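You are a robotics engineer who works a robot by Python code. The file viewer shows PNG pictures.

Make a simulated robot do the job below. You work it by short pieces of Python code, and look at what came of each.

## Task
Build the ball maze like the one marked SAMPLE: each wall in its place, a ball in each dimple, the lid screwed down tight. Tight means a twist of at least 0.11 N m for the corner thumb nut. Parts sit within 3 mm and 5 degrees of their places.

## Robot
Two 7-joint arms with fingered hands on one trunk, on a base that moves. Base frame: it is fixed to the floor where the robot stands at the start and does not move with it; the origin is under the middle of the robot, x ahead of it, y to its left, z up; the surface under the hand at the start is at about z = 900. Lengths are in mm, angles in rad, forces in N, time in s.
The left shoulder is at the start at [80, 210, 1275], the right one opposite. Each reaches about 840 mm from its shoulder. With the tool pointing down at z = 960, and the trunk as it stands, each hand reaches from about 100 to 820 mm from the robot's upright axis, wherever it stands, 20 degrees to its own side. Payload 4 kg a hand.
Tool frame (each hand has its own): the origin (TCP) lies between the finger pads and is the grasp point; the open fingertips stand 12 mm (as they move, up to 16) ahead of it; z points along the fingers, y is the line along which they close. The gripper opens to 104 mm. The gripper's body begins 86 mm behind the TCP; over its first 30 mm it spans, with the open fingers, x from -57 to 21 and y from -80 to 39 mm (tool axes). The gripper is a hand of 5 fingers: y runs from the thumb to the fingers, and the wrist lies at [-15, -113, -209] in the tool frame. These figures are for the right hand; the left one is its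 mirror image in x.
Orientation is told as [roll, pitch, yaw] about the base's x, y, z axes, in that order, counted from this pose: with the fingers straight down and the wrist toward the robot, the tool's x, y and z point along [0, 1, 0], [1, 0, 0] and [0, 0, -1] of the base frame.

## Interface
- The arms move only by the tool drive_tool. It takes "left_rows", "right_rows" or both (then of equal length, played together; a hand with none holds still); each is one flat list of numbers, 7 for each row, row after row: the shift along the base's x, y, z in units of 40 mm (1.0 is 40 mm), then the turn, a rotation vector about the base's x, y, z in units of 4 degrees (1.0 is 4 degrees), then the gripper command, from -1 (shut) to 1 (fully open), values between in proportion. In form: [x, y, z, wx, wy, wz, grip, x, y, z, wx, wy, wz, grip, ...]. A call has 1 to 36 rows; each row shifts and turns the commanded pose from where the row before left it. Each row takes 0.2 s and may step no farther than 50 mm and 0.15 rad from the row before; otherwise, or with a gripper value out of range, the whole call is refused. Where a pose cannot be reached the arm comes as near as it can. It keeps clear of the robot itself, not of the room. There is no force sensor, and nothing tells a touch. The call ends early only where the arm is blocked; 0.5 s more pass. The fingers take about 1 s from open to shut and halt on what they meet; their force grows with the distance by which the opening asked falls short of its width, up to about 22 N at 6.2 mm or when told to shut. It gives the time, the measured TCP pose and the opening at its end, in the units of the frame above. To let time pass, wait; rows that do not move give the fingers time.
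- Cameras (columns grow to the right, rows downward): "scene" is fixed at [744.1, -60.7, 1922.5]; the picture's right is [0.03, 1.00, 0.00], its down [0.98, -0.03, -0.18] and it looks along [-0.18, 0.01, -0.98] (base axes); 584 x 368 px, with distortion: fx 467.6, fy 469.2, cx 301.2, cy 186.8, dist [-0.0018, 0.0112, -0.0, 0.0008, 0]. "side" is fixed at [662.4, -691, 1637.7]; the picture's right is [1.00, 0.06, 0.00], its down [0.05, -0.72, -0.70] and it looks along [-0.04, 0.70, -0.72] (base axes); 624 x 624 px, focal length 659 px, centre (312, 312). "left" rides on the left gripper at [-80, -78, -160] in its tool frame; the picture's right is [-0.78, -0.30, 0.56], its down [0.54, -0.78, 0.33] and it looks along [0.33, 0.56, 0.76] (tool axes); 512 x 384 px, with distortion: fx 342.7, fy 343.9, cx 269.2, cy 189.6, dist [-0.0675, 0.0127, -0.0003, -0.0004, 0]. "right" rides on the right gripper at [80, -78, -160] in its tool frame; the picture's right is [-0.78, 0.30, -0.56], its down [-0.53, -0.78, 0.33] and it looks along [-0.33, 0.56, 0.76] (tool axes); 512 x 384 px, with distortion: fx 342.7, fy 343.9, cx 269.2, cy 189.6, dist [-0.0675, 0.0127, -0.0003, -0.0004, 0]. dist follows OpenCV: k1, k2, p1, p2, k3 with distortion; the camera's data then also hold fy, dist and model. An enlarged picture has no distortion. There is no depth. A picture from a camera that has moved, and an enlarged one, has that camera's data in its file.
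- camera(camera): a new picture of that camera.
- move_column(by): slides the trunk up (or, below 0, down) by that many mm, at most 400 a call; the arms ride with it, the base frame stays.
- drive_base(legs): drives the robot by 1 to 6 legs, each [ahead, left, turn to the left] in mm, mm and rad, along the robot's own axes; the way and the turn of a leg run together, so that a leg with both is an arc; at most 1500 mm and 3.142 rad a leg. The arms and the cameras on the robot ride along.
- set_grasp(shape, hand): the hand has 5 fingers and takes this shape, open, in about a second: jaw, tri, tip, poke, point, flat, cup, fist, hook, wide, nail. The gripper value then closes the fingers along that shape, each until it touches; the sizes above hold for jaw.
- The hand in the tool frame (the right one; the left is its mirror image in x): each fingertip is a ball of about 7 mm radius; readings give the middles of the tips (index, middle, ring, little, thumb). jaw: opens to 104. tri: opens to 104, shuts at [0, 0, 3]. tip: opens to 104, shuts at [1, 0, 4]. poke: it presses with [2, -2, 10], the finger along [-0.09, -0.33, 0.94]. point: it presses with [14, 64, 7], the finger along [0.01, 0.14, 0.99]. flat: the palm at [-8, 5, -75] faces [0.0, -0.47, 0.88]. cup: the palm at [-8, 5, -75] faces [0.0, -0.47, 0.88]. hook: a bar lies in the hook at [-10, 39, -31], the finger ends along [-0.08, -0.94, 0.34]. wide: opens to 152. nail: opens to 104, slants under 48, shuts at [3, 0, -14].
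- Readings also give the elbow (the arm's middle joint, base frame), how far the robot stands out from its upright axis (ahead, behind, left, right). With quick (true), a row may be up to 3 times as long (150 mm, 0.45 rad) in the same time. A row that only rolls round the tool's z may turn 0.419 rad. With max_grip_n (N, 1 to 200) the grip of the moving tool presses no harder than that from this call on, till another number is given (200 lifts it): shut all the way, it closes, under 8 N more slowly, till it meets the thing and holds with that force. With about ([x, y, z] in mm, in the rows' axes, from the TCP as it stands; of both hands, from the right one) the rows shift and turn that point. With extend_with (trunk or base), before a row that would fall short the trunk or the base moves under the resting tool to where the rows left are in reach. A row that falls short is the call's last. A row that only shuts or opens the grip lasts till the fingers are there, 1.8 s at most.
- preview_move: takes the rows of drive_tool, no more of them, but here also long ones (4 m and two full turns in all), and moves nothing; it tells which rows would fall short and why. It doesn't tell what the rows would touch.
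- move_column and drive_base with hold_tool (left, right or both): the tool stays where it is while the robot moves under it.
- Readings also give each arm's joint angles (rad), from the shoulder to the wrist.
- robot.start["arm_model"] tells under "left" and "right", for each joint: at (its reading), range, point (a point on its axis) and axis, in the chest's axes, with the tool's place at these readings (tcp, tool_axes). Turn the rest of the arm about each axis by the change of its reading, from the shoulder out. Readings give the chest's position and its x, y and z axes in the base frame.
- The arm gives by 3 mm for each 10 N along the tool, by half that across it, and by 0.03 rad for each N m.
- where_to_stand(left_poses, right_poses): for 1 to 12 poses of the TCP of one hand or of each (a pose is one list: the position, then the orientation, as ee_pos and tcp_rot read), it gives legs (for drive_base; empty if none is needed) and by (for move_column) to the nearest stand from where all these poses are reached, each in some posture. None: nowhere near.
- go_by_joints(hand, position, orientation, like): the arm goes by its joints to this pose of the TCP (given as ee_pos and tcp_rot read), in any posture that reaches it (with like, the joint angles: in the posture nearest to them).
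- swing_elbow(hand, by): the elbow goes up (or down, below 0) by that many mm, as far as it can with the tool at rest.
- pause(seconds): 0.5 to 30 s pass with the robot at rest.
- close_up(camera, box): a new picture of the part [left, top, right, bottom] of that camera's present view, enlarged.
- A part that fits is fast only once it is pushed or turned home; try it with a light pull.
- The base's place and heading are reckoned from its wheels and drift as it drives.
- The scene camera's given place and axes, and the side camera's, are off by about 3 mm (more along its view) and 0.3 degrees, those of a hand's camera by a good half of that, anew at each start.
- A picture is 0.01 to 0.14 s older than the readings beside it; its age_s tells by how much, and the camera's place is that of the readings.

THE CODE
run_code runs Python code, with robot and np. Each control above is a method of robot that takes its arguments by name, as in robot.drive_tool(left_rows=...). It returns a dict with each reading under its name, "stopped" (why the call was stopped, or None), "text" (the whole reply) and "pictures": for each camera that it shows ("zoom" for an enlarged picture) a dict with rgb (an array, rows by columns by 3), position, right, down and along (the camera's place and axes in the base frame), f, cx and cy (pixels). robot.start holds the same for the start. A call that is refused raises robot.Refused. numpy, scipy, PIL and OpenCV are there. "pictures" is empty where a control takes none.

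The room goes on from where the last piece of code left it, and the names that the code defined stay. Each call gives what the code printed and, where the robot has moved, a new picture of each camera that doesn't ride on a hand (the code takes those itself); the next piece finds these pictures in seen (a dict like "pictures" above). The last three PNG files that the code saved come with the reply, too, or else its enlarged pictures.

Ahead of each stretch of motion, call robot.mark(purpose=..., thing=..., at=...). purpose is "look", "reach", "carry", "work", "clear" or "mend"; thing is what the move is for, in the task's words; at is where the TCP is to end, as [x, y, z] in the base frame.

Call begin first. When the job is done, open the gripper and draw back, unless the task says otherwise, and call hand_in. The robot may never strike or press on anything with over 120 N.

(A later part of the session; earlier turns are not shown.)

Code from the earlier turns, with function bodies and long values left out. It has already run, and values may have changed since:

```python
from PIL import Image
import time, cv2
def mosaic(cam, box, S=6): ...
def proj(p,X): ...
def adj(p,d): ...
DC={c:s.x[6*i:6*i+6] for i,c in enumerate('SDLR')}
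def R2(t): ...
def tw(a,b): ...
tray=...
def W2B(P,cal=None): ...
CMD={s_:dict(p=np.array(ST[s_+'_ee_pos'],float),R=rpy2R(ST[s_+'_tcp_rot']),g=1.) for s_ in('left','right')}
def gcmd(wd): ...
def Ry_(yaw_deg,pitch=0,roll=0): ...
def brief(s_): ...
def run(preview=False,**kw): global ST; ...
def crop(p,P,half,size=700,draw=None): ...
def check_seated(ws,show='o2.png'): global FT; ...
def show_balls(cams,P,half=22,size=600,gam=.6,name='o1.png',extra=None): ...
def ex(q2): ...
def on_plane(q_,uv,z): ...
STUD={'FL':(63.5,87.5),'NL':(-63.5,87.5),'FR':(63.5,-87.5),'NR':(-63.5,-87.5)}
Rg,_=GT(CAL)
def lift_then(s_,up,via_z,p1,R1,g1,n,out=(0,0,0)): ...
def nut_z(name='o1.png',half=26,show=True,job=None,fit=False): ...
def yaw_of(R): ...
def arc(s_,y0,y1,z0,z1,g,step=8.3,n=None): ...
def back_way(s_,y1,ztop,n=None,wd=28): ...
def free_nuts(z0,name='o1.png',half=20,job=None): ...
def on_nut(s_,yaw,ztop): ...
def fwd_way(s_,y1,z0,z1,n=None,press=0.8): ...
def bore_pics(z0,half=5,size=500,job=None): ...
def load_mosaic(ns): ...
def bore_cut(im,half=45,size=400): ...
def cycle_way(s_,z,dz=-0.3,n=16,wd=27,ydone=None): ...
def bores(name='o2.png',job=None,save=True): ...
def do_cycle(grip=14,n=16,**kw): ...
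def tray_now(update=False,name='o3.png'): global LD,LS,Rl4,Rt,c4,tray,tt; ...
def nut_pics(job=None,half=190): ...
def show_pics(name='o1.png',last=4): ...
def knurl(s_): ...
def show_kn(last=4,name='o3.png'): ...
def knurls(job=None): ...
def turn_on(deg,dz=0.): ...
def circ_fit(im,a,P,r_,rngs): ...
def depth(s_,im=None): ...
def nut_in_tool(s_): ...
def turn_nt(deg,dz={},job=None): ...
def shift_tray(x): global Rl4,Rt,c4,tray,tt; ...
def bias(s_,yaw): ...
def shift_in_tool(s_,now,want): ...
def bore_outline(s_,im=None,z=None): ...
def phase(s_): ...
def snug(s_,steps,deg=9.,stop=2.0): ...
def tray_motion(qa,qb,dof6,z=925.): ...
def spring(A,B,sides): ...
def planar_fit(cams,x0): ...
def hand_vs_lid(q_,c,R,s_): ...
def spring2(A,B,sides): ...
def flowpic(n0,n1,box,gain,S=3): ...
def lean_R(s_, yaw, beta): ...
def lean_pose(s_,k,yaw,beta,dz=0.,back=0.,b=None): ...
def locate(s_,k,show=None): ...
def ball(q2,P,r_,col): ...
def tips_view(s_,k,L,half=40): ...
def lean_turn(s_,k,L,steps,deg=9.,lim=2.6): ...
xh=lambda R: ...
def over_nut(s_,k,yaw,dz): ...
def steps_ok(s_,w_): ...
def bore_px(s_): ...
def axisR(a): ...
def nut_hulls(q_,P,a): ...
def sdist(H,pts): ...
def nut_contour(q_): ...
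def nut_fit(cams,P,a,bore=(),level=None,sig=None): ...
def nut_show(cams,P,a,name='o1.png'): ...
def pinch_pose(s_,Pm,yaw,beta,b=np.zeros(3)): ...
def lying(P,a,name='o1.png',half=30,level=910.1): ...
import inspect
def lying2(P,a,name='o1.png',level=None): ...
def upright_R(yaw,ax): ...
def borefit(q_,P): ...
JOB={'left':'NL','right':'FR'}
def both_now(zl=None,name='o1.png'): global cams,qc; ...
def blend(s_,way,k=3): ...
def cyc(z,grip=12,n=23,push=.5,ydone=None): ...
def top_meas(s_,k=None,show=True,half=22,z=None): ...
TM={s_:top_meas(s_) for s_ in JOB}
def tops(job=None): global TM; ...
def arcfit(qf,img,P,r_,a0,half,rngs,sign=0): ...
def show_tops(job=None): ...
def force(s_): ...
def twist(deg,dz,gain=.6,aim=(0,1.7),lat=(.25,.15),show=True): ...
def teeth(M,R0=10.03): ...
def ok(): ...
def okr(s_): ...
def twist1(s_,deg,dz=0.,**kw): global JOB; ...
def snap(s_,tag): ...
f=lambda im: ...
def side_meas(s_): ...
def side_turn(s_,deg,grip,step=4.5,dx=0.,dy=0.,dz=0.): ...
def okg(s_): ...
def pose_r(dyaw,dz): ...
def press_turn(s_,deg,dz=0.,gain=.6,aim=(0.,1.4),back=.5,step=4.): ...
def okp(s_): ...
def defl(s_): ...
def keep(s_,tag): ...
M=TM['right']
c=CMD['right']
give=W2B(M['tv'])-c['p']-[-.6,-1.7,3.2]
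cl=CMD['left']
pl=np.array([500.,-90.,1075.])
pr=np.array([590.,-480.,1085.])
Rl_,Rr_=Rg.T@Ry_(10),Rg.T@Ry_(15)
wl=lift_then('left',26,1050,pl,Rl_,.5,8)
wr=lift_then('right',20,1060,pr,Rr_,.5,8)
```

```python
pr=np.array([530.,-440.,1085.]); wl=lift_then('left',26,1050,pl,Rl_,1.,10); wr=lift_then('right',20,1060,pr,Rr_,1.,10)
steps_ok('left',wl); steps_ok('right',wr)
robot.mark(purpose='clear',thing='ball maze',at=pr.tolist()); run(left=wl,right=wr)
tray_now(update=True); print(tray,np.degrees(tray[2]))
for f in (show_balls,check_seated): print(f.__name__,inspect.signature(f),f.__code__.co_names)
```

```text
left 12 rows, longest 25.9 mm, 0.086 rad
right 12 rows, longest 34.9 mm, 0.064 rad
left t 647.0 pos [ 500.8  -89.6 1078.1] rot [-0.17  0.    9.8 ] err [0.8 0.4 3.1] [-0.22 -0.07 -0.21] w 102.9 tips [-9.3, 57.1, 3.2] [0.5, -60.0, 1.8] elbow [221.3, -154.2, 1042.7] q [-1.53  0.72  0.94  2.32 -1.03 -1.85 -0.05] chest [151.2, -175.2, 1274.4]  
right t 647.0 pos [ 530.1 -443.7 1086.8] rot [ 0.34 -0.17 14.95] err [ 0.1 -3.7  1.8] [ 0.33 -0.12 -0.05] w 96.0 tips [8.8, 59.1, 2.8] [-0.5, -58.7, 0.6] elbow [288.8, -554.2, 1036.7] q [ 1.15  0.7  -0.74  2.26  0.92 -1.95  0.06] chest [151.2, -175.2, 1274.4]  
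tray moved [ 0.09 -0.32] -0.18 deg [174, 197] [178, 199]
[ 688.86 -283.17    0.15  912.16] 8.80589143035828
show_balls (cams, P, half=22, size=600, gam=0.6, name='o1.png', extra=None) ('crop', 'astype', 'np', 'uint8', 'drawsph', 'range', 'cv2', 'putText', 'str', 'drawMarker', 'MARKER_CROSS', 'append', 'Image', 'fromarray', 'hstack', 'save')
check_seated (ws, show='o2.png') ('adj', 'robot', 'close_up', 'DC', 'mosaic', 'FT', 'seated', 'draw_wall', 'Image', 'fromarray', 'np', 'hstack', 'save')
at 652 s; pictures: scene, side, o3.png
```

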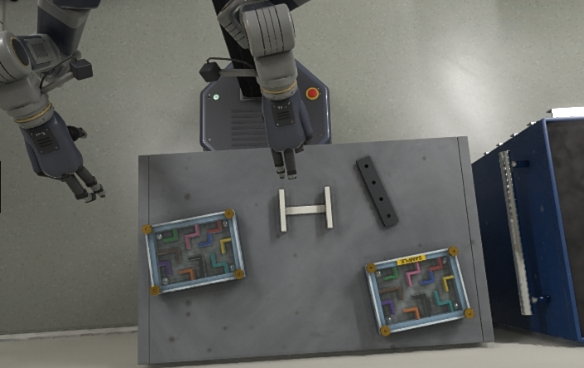

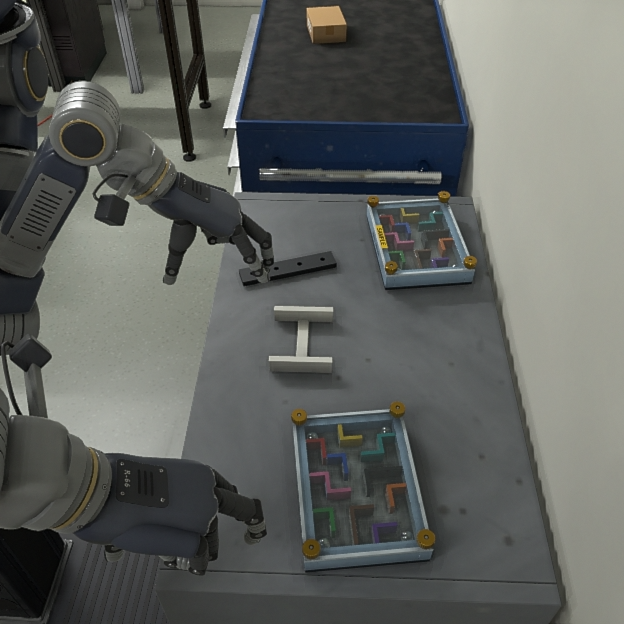

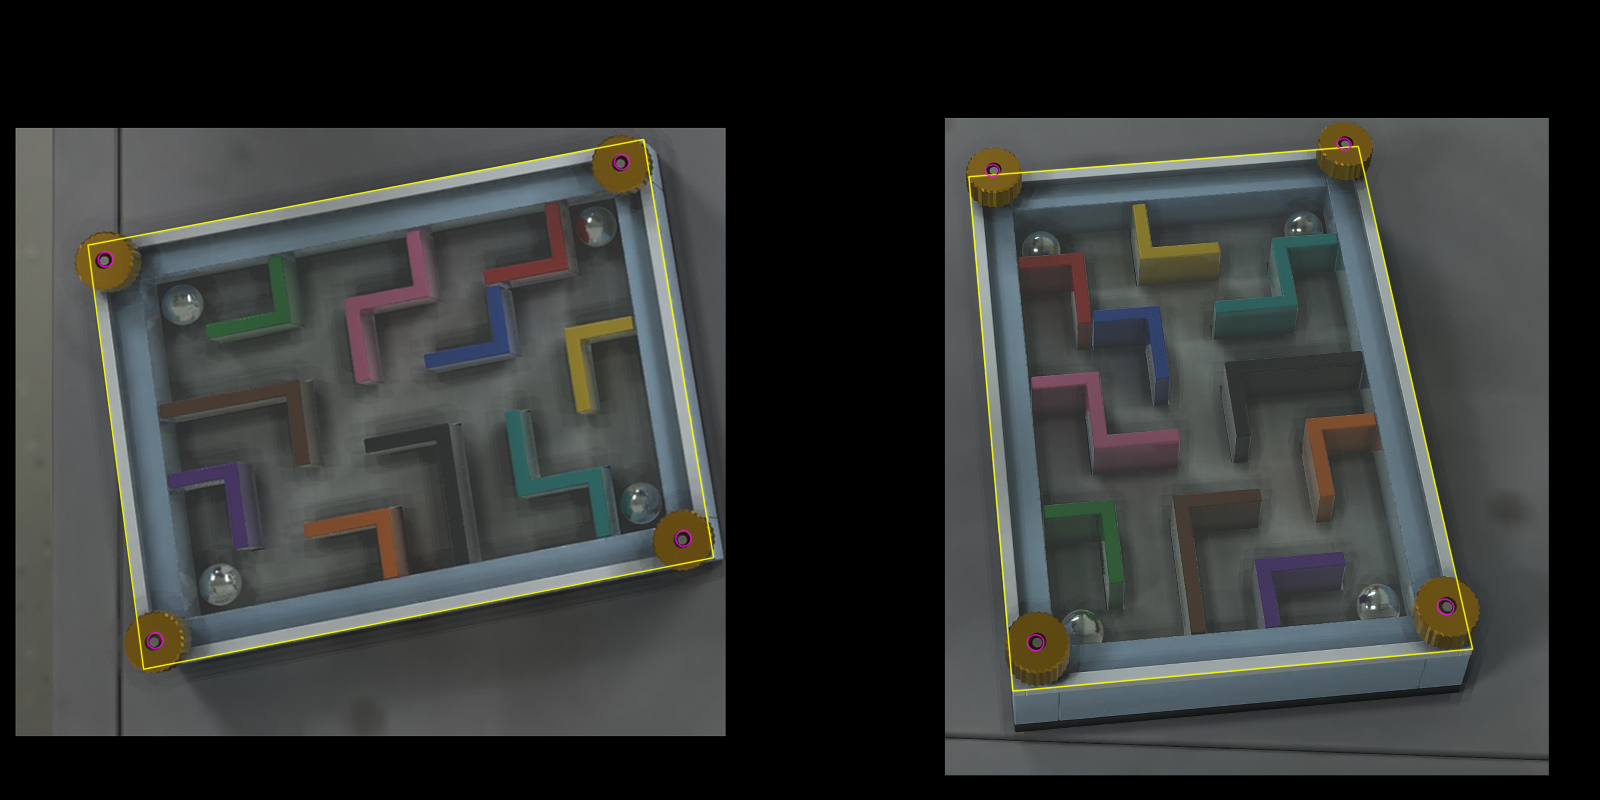

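```python
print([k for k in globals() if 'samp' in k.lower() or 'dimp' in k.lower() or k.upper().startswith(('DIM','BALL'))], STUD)
qa=adj(mosaic('scene',[135,195,260,305]),DC['S']); qb=adj(mosaic('scene',[355,235,485,345]),DC['S'])
SP={'NR':(736,86),'NL':(708,258),'FR':(861,106),'FL':(833,279)}
def bore_at(q_,xy):
    q2=crop(q_,np.r_[xy,947.9],16,320); f=cv2.GaussianBlur(q2['rgb'].astype(np.float32),(0,0),1.5); gold=((f[...,0]+4)/(f[...,2]+4)>1.6); yy,xx=np.mgrid[:320,:320]
    m=(~gold)&(np.hypot(xx-160,yy-160)<55); n,lab,st,ce=cv2.connectedComponentsWithStats(m.astype(np.uint8)); return on_plane(q2,ce[1+st[1:,4].argmax()],947.)[:2]
def frame(q_,pts):
    A=np.array([STUD[k] for k in pts],float); B=np.array([bore_at(q_,np.array(pts[k],float)) for k in pts]); H=(A-A.mean(0)).T@(B-B.mean(0)); th=np.arctan2(H[0,1]-H[1,0],H[0,0]+H[1,1]); R=R2(th); t=B.mean(0)-R@A.mean(0)
    print('frame',t.round(1),round(np.degrees(th),2),'res',np.abs(A@R.T+t-B).max().round(2)); return R,t
Fa=frame(qa,{k:tw(*STUD[k]) for k in STUD}); Fb=frame(qb,SP)
def rect(q_,F,z,s=4):
    xs=np.arange(-80,80,1/s); ys=np.arange(-104,104,1/s); X_,Y_=np.meshgrid(xs,ys,indexing='ij'); P=np.stack([X_,Y_],-1).reshape(-1,2)@F[0].T+F[1]
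    U=proj(q_,np.c_[P,np.full(len(P),z)]).reshape(len(xs),len(ys),2).astype(np.float32); im=cv2.remap(q_['rgb'],U[...,0],U[...,1],cv2.INTER_CUBIC); im=(255*(im/255.)**.7).astype(np.uint8); im[::40,::4]=255; im[::4,::40]=255; return im
Image.fromarray(np.vstack([np.hstack([rect(qa,Fa,z),rect(qb,Fb,z)]) for z in(929.,917.)])).save('o1.png')
s0=robot.start['pictures']['scene']['rgb']; s1=robot.camera(camera='scene')['pictures']['scene']['rgb']
Image.fromarray(np.hstack([s0[120:368,120:520],s1[120:368,120:520]])).resize((2000,620),Image.BICUBIC).save('o2.png')
```

```text
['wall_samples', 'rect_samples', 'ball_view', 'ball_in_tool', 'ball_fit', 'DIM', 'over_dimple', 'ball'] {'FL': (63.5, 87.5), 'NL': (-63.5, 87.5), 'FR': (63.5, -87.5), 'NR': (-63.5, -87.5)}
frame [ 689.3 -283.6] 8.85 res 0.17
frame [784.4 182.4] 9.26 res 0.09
at 661 s; pictures: o1.png, o2.png
```

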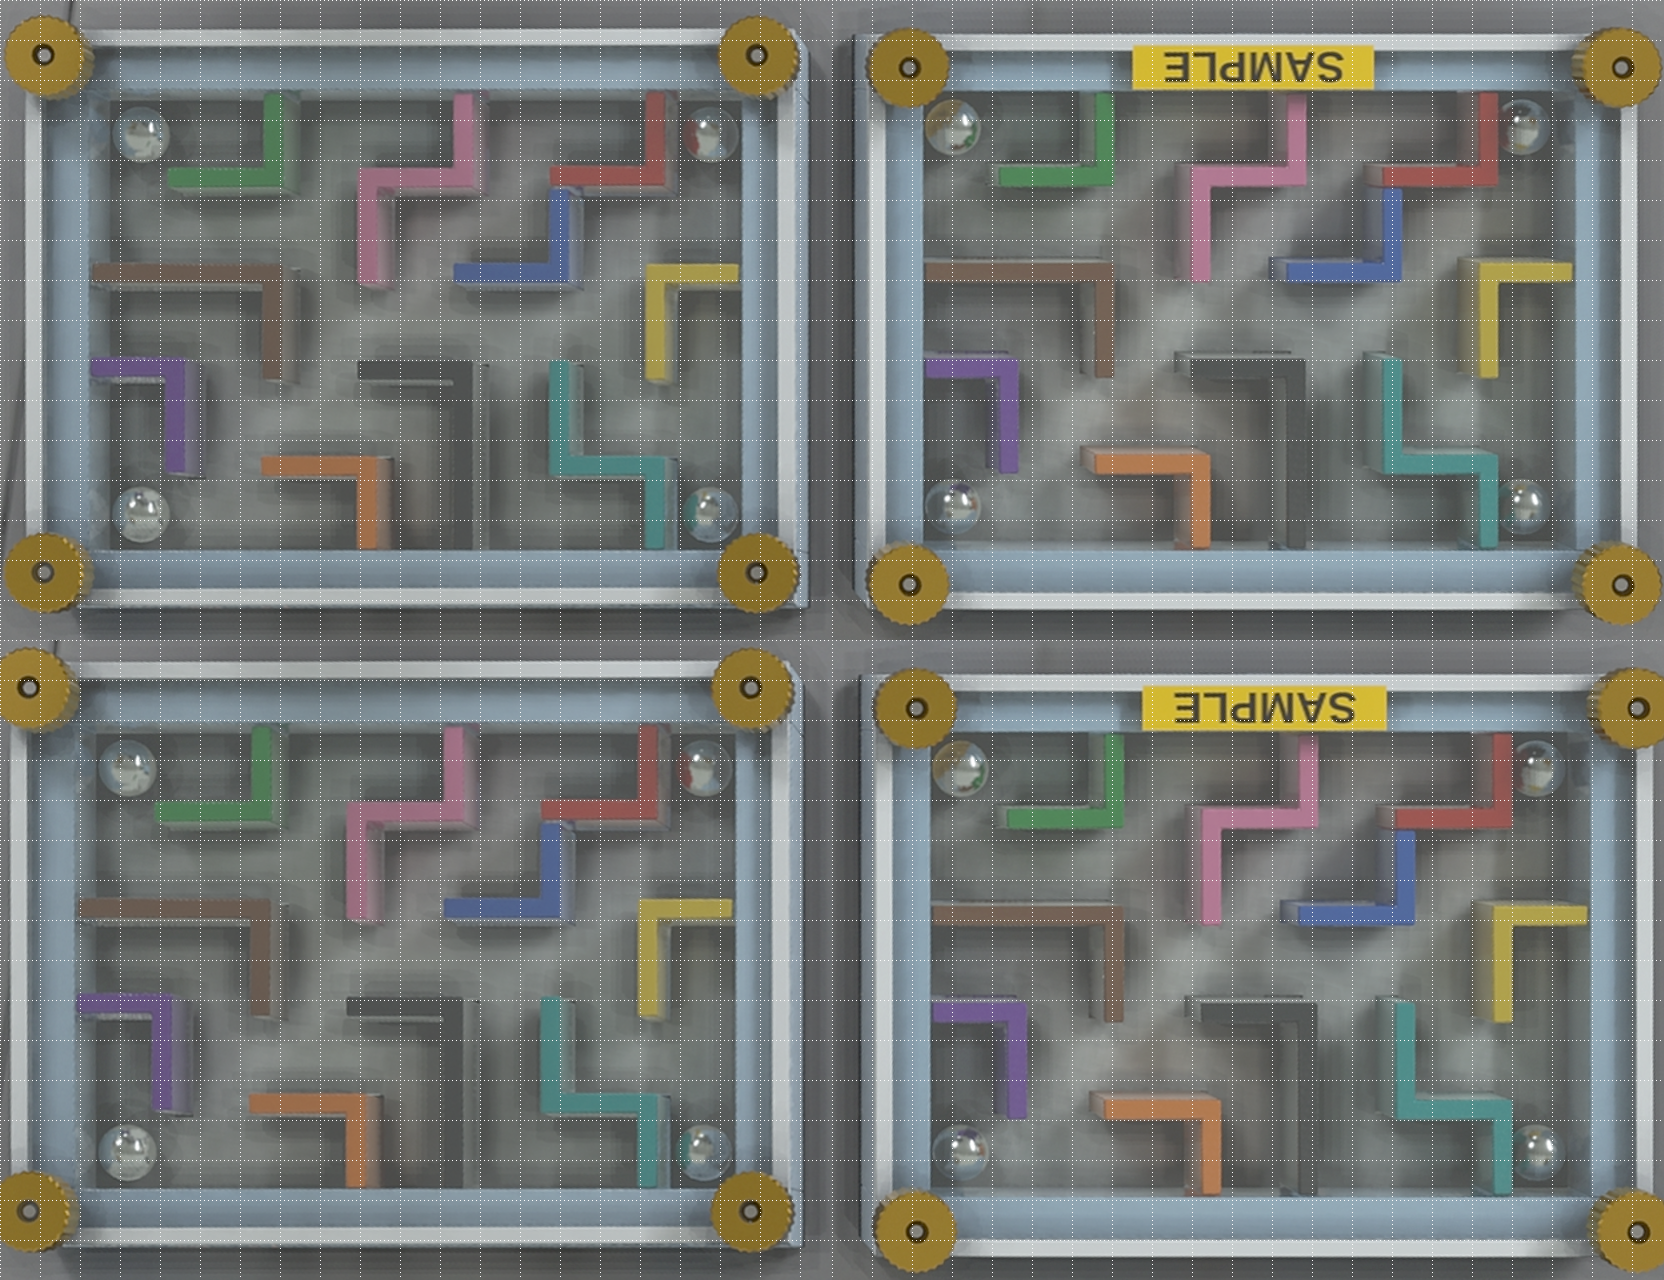

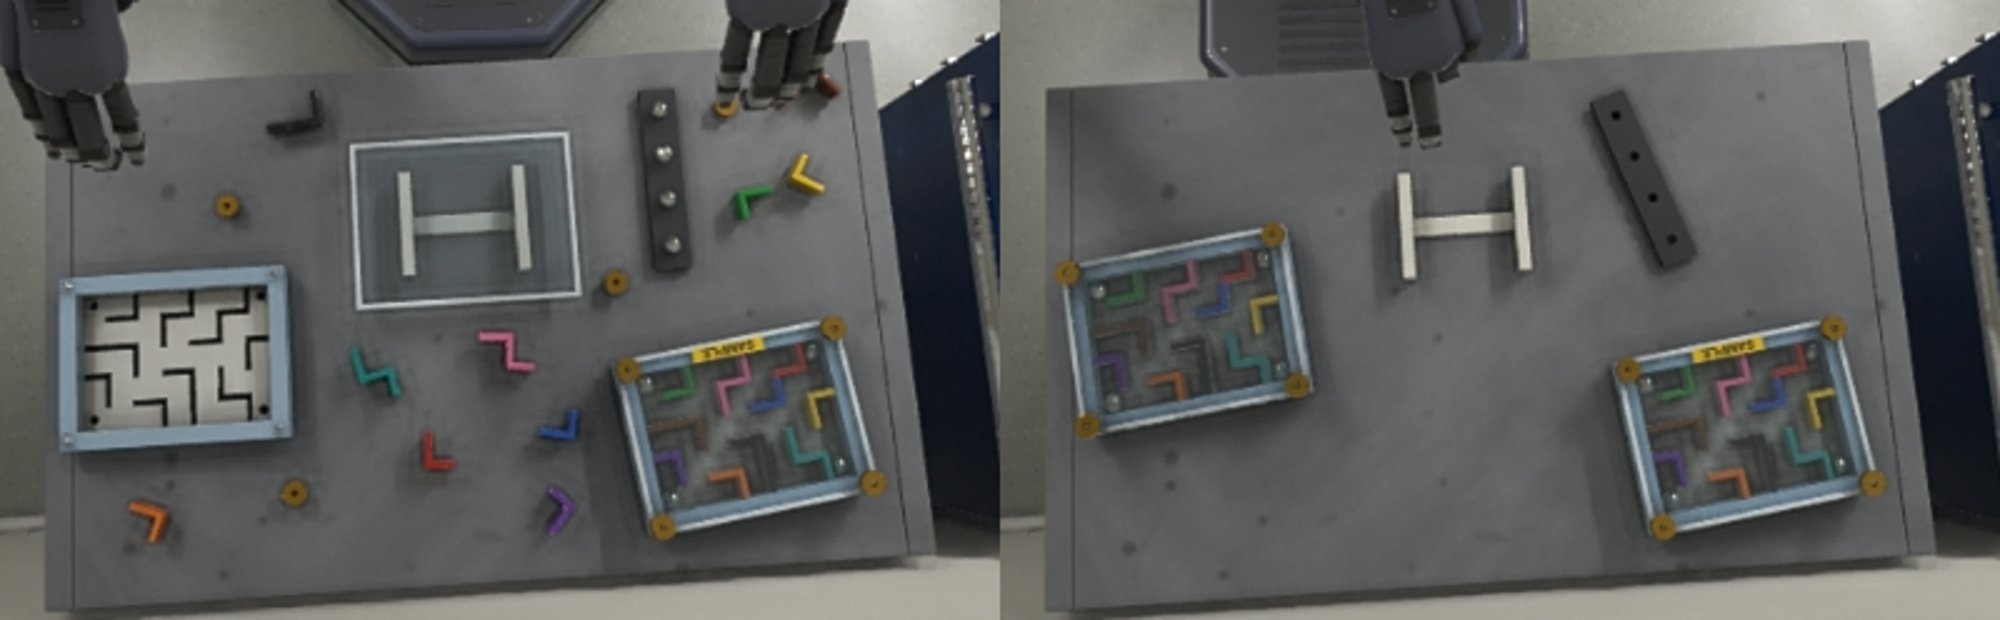

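```python
g0=robot.close_up(camera='scene',box=[140,205,250,300])['pictures']['zoom']['rgb']; w0=robot.camera(camera='side')['pictures']['side']['rgb']
ST=robot.pause(seconds=2); print(ST['time'])
g1=robot.close_up(camera='scene',box=[140,205,250,300])['pictures']['zoom']['rgb']; w1=robot.camera(camera='side')['pictures']['side']['rgb']
df=lambda a,b:np.clip(128+4*(a.astype(int)-b),0,255).astype(np.uint8)
Image.fromarray(np.hstack([g1,df(g0,g1)])).resize((1900,605)).save('o1.png'); Image.fromarray(df(w0,w1)).save('o2.png'); brief('left'); brief('right')
```

```text
665.7
left t 665.7 pos [ 500.8  -89.5 1077.8] rot [-0.06  0.    9.8 ] err [0.8 0.5 2.8] [-0.1  -0.05 -0.21] w 102.9 tips [-9.3, 57.1, 3.2] [0.5, -60.0, 1.8] elbow [219.2, -151.8, 1042.4] q [-1.53  0.72  0.94  2.32 -1.03 -1.85 -0.04] chest [151.3, -174.8, 1274.5]  
right t 665.7 pos [ 530.3 -443.3 1087.1] rot [ 0.34 -0.17 15.07] err [ 0.3 -3.3  2.1] [ 0.33 -0.12  0.06] w 96.0 tips [8.8, 59.1, 2.8] [-0.5, -58.7, 0.6] elbow [293.9, -553.8, 1037.5] q [ 1.15  0.7  -0.74  2.26  0.92 -1.95  0.06] chest [151.3, -174.8, 1274.5]
at 667 s; pictures: scene, side, o1.png, o2.png
```

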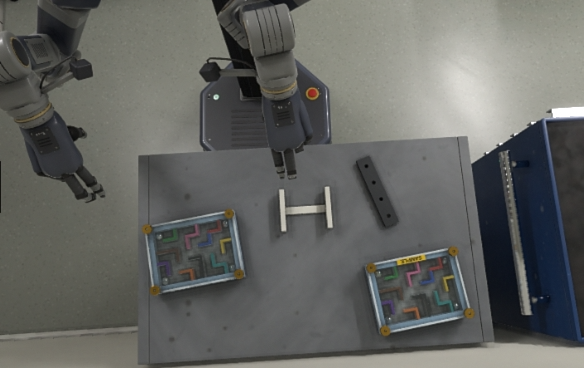

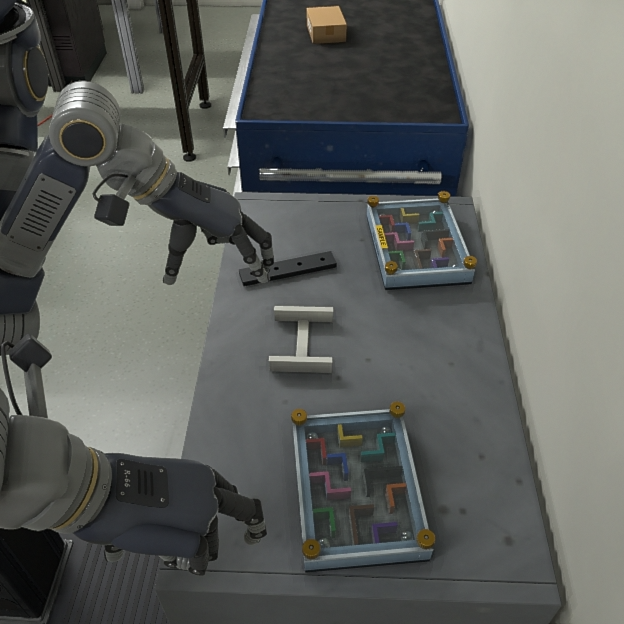

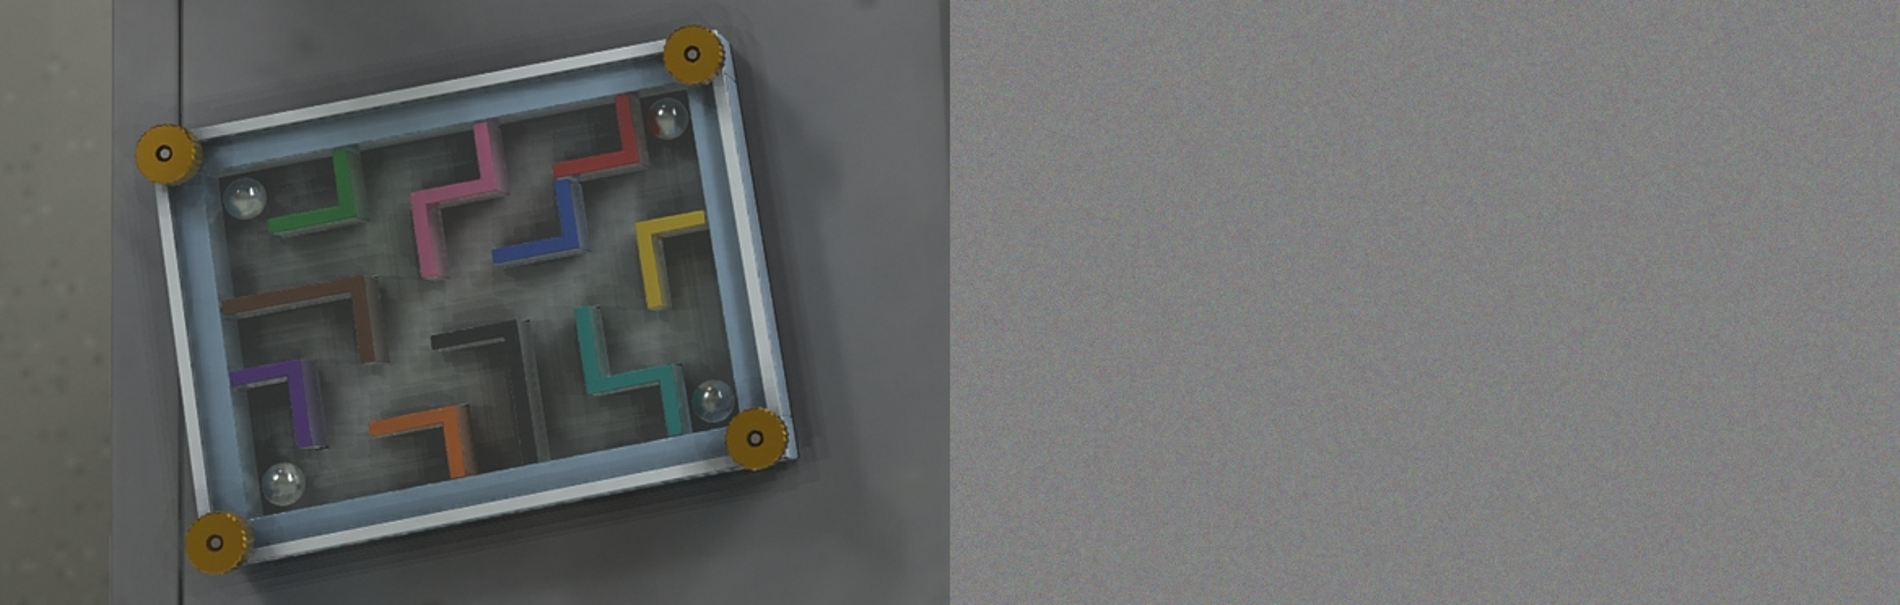

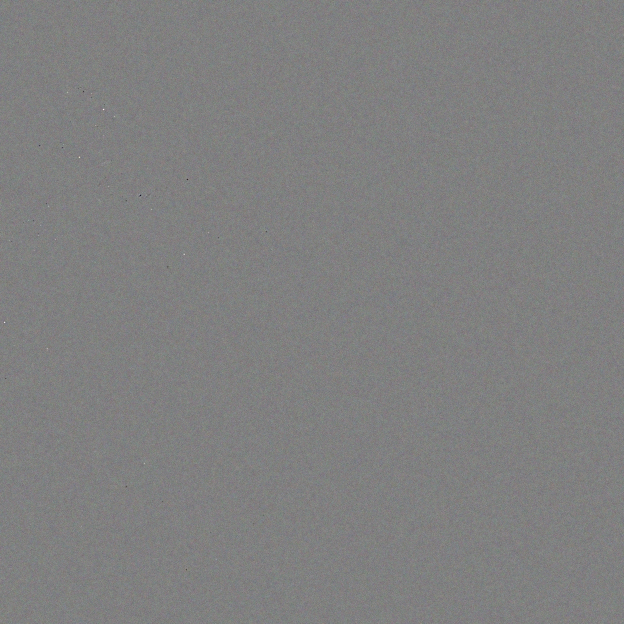

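```python
from PIL import Image
a = robot.camera(camera="scene")
b = robot.camera(camera="side")
Image.fromarray(np.asarray(a["pictures"]["scene"]["rgb"]).astype(np.uint8)).resize((1168,736), Image.LANCZOS).save("final_scene.png")
Image.fromarray(np.asarray(b["pictures"]["side"]["rgb"]).astype(np.uint8)).resize((1248,1248), Image.LANCZOS).save("final_side.png")
print(b["text"][:1500])
```

```text
taken
at 670 s; pictures: final_scene.png, final_side.png
```

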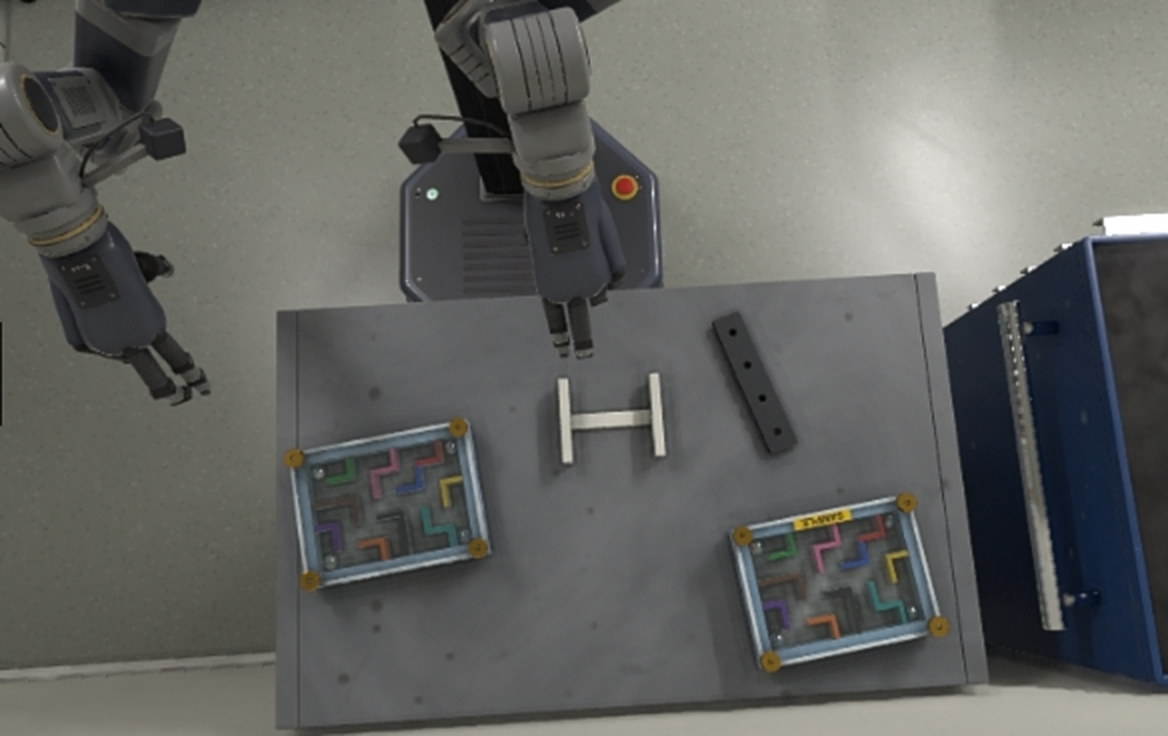

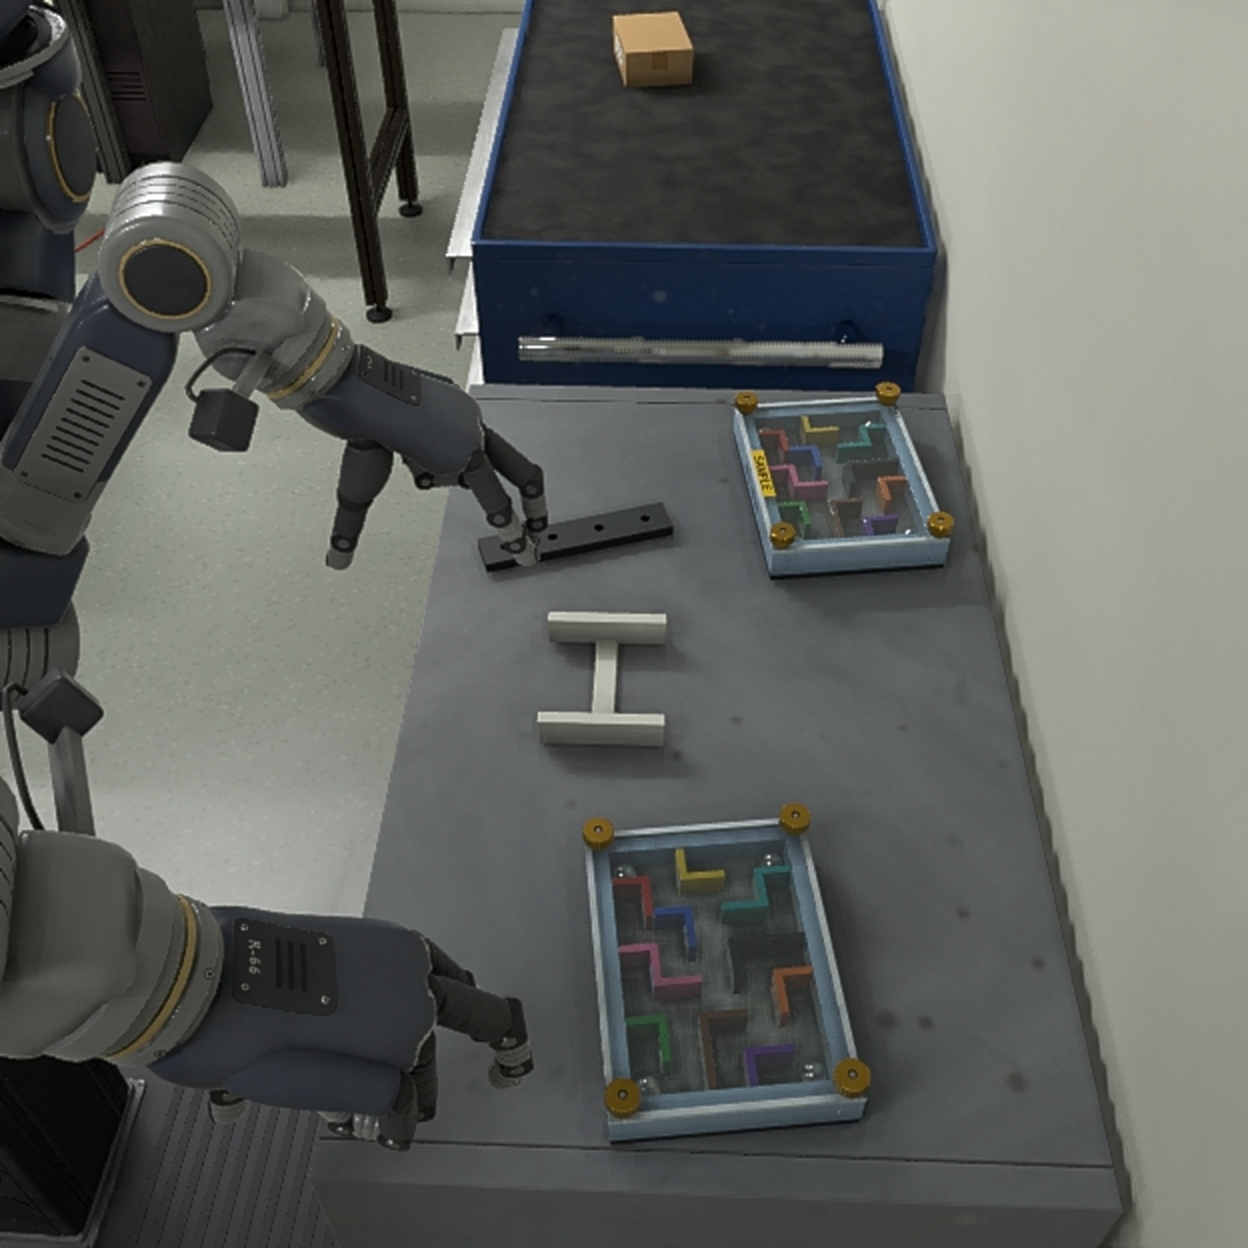

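Request:
hand_in()

```text
Handed in.
```

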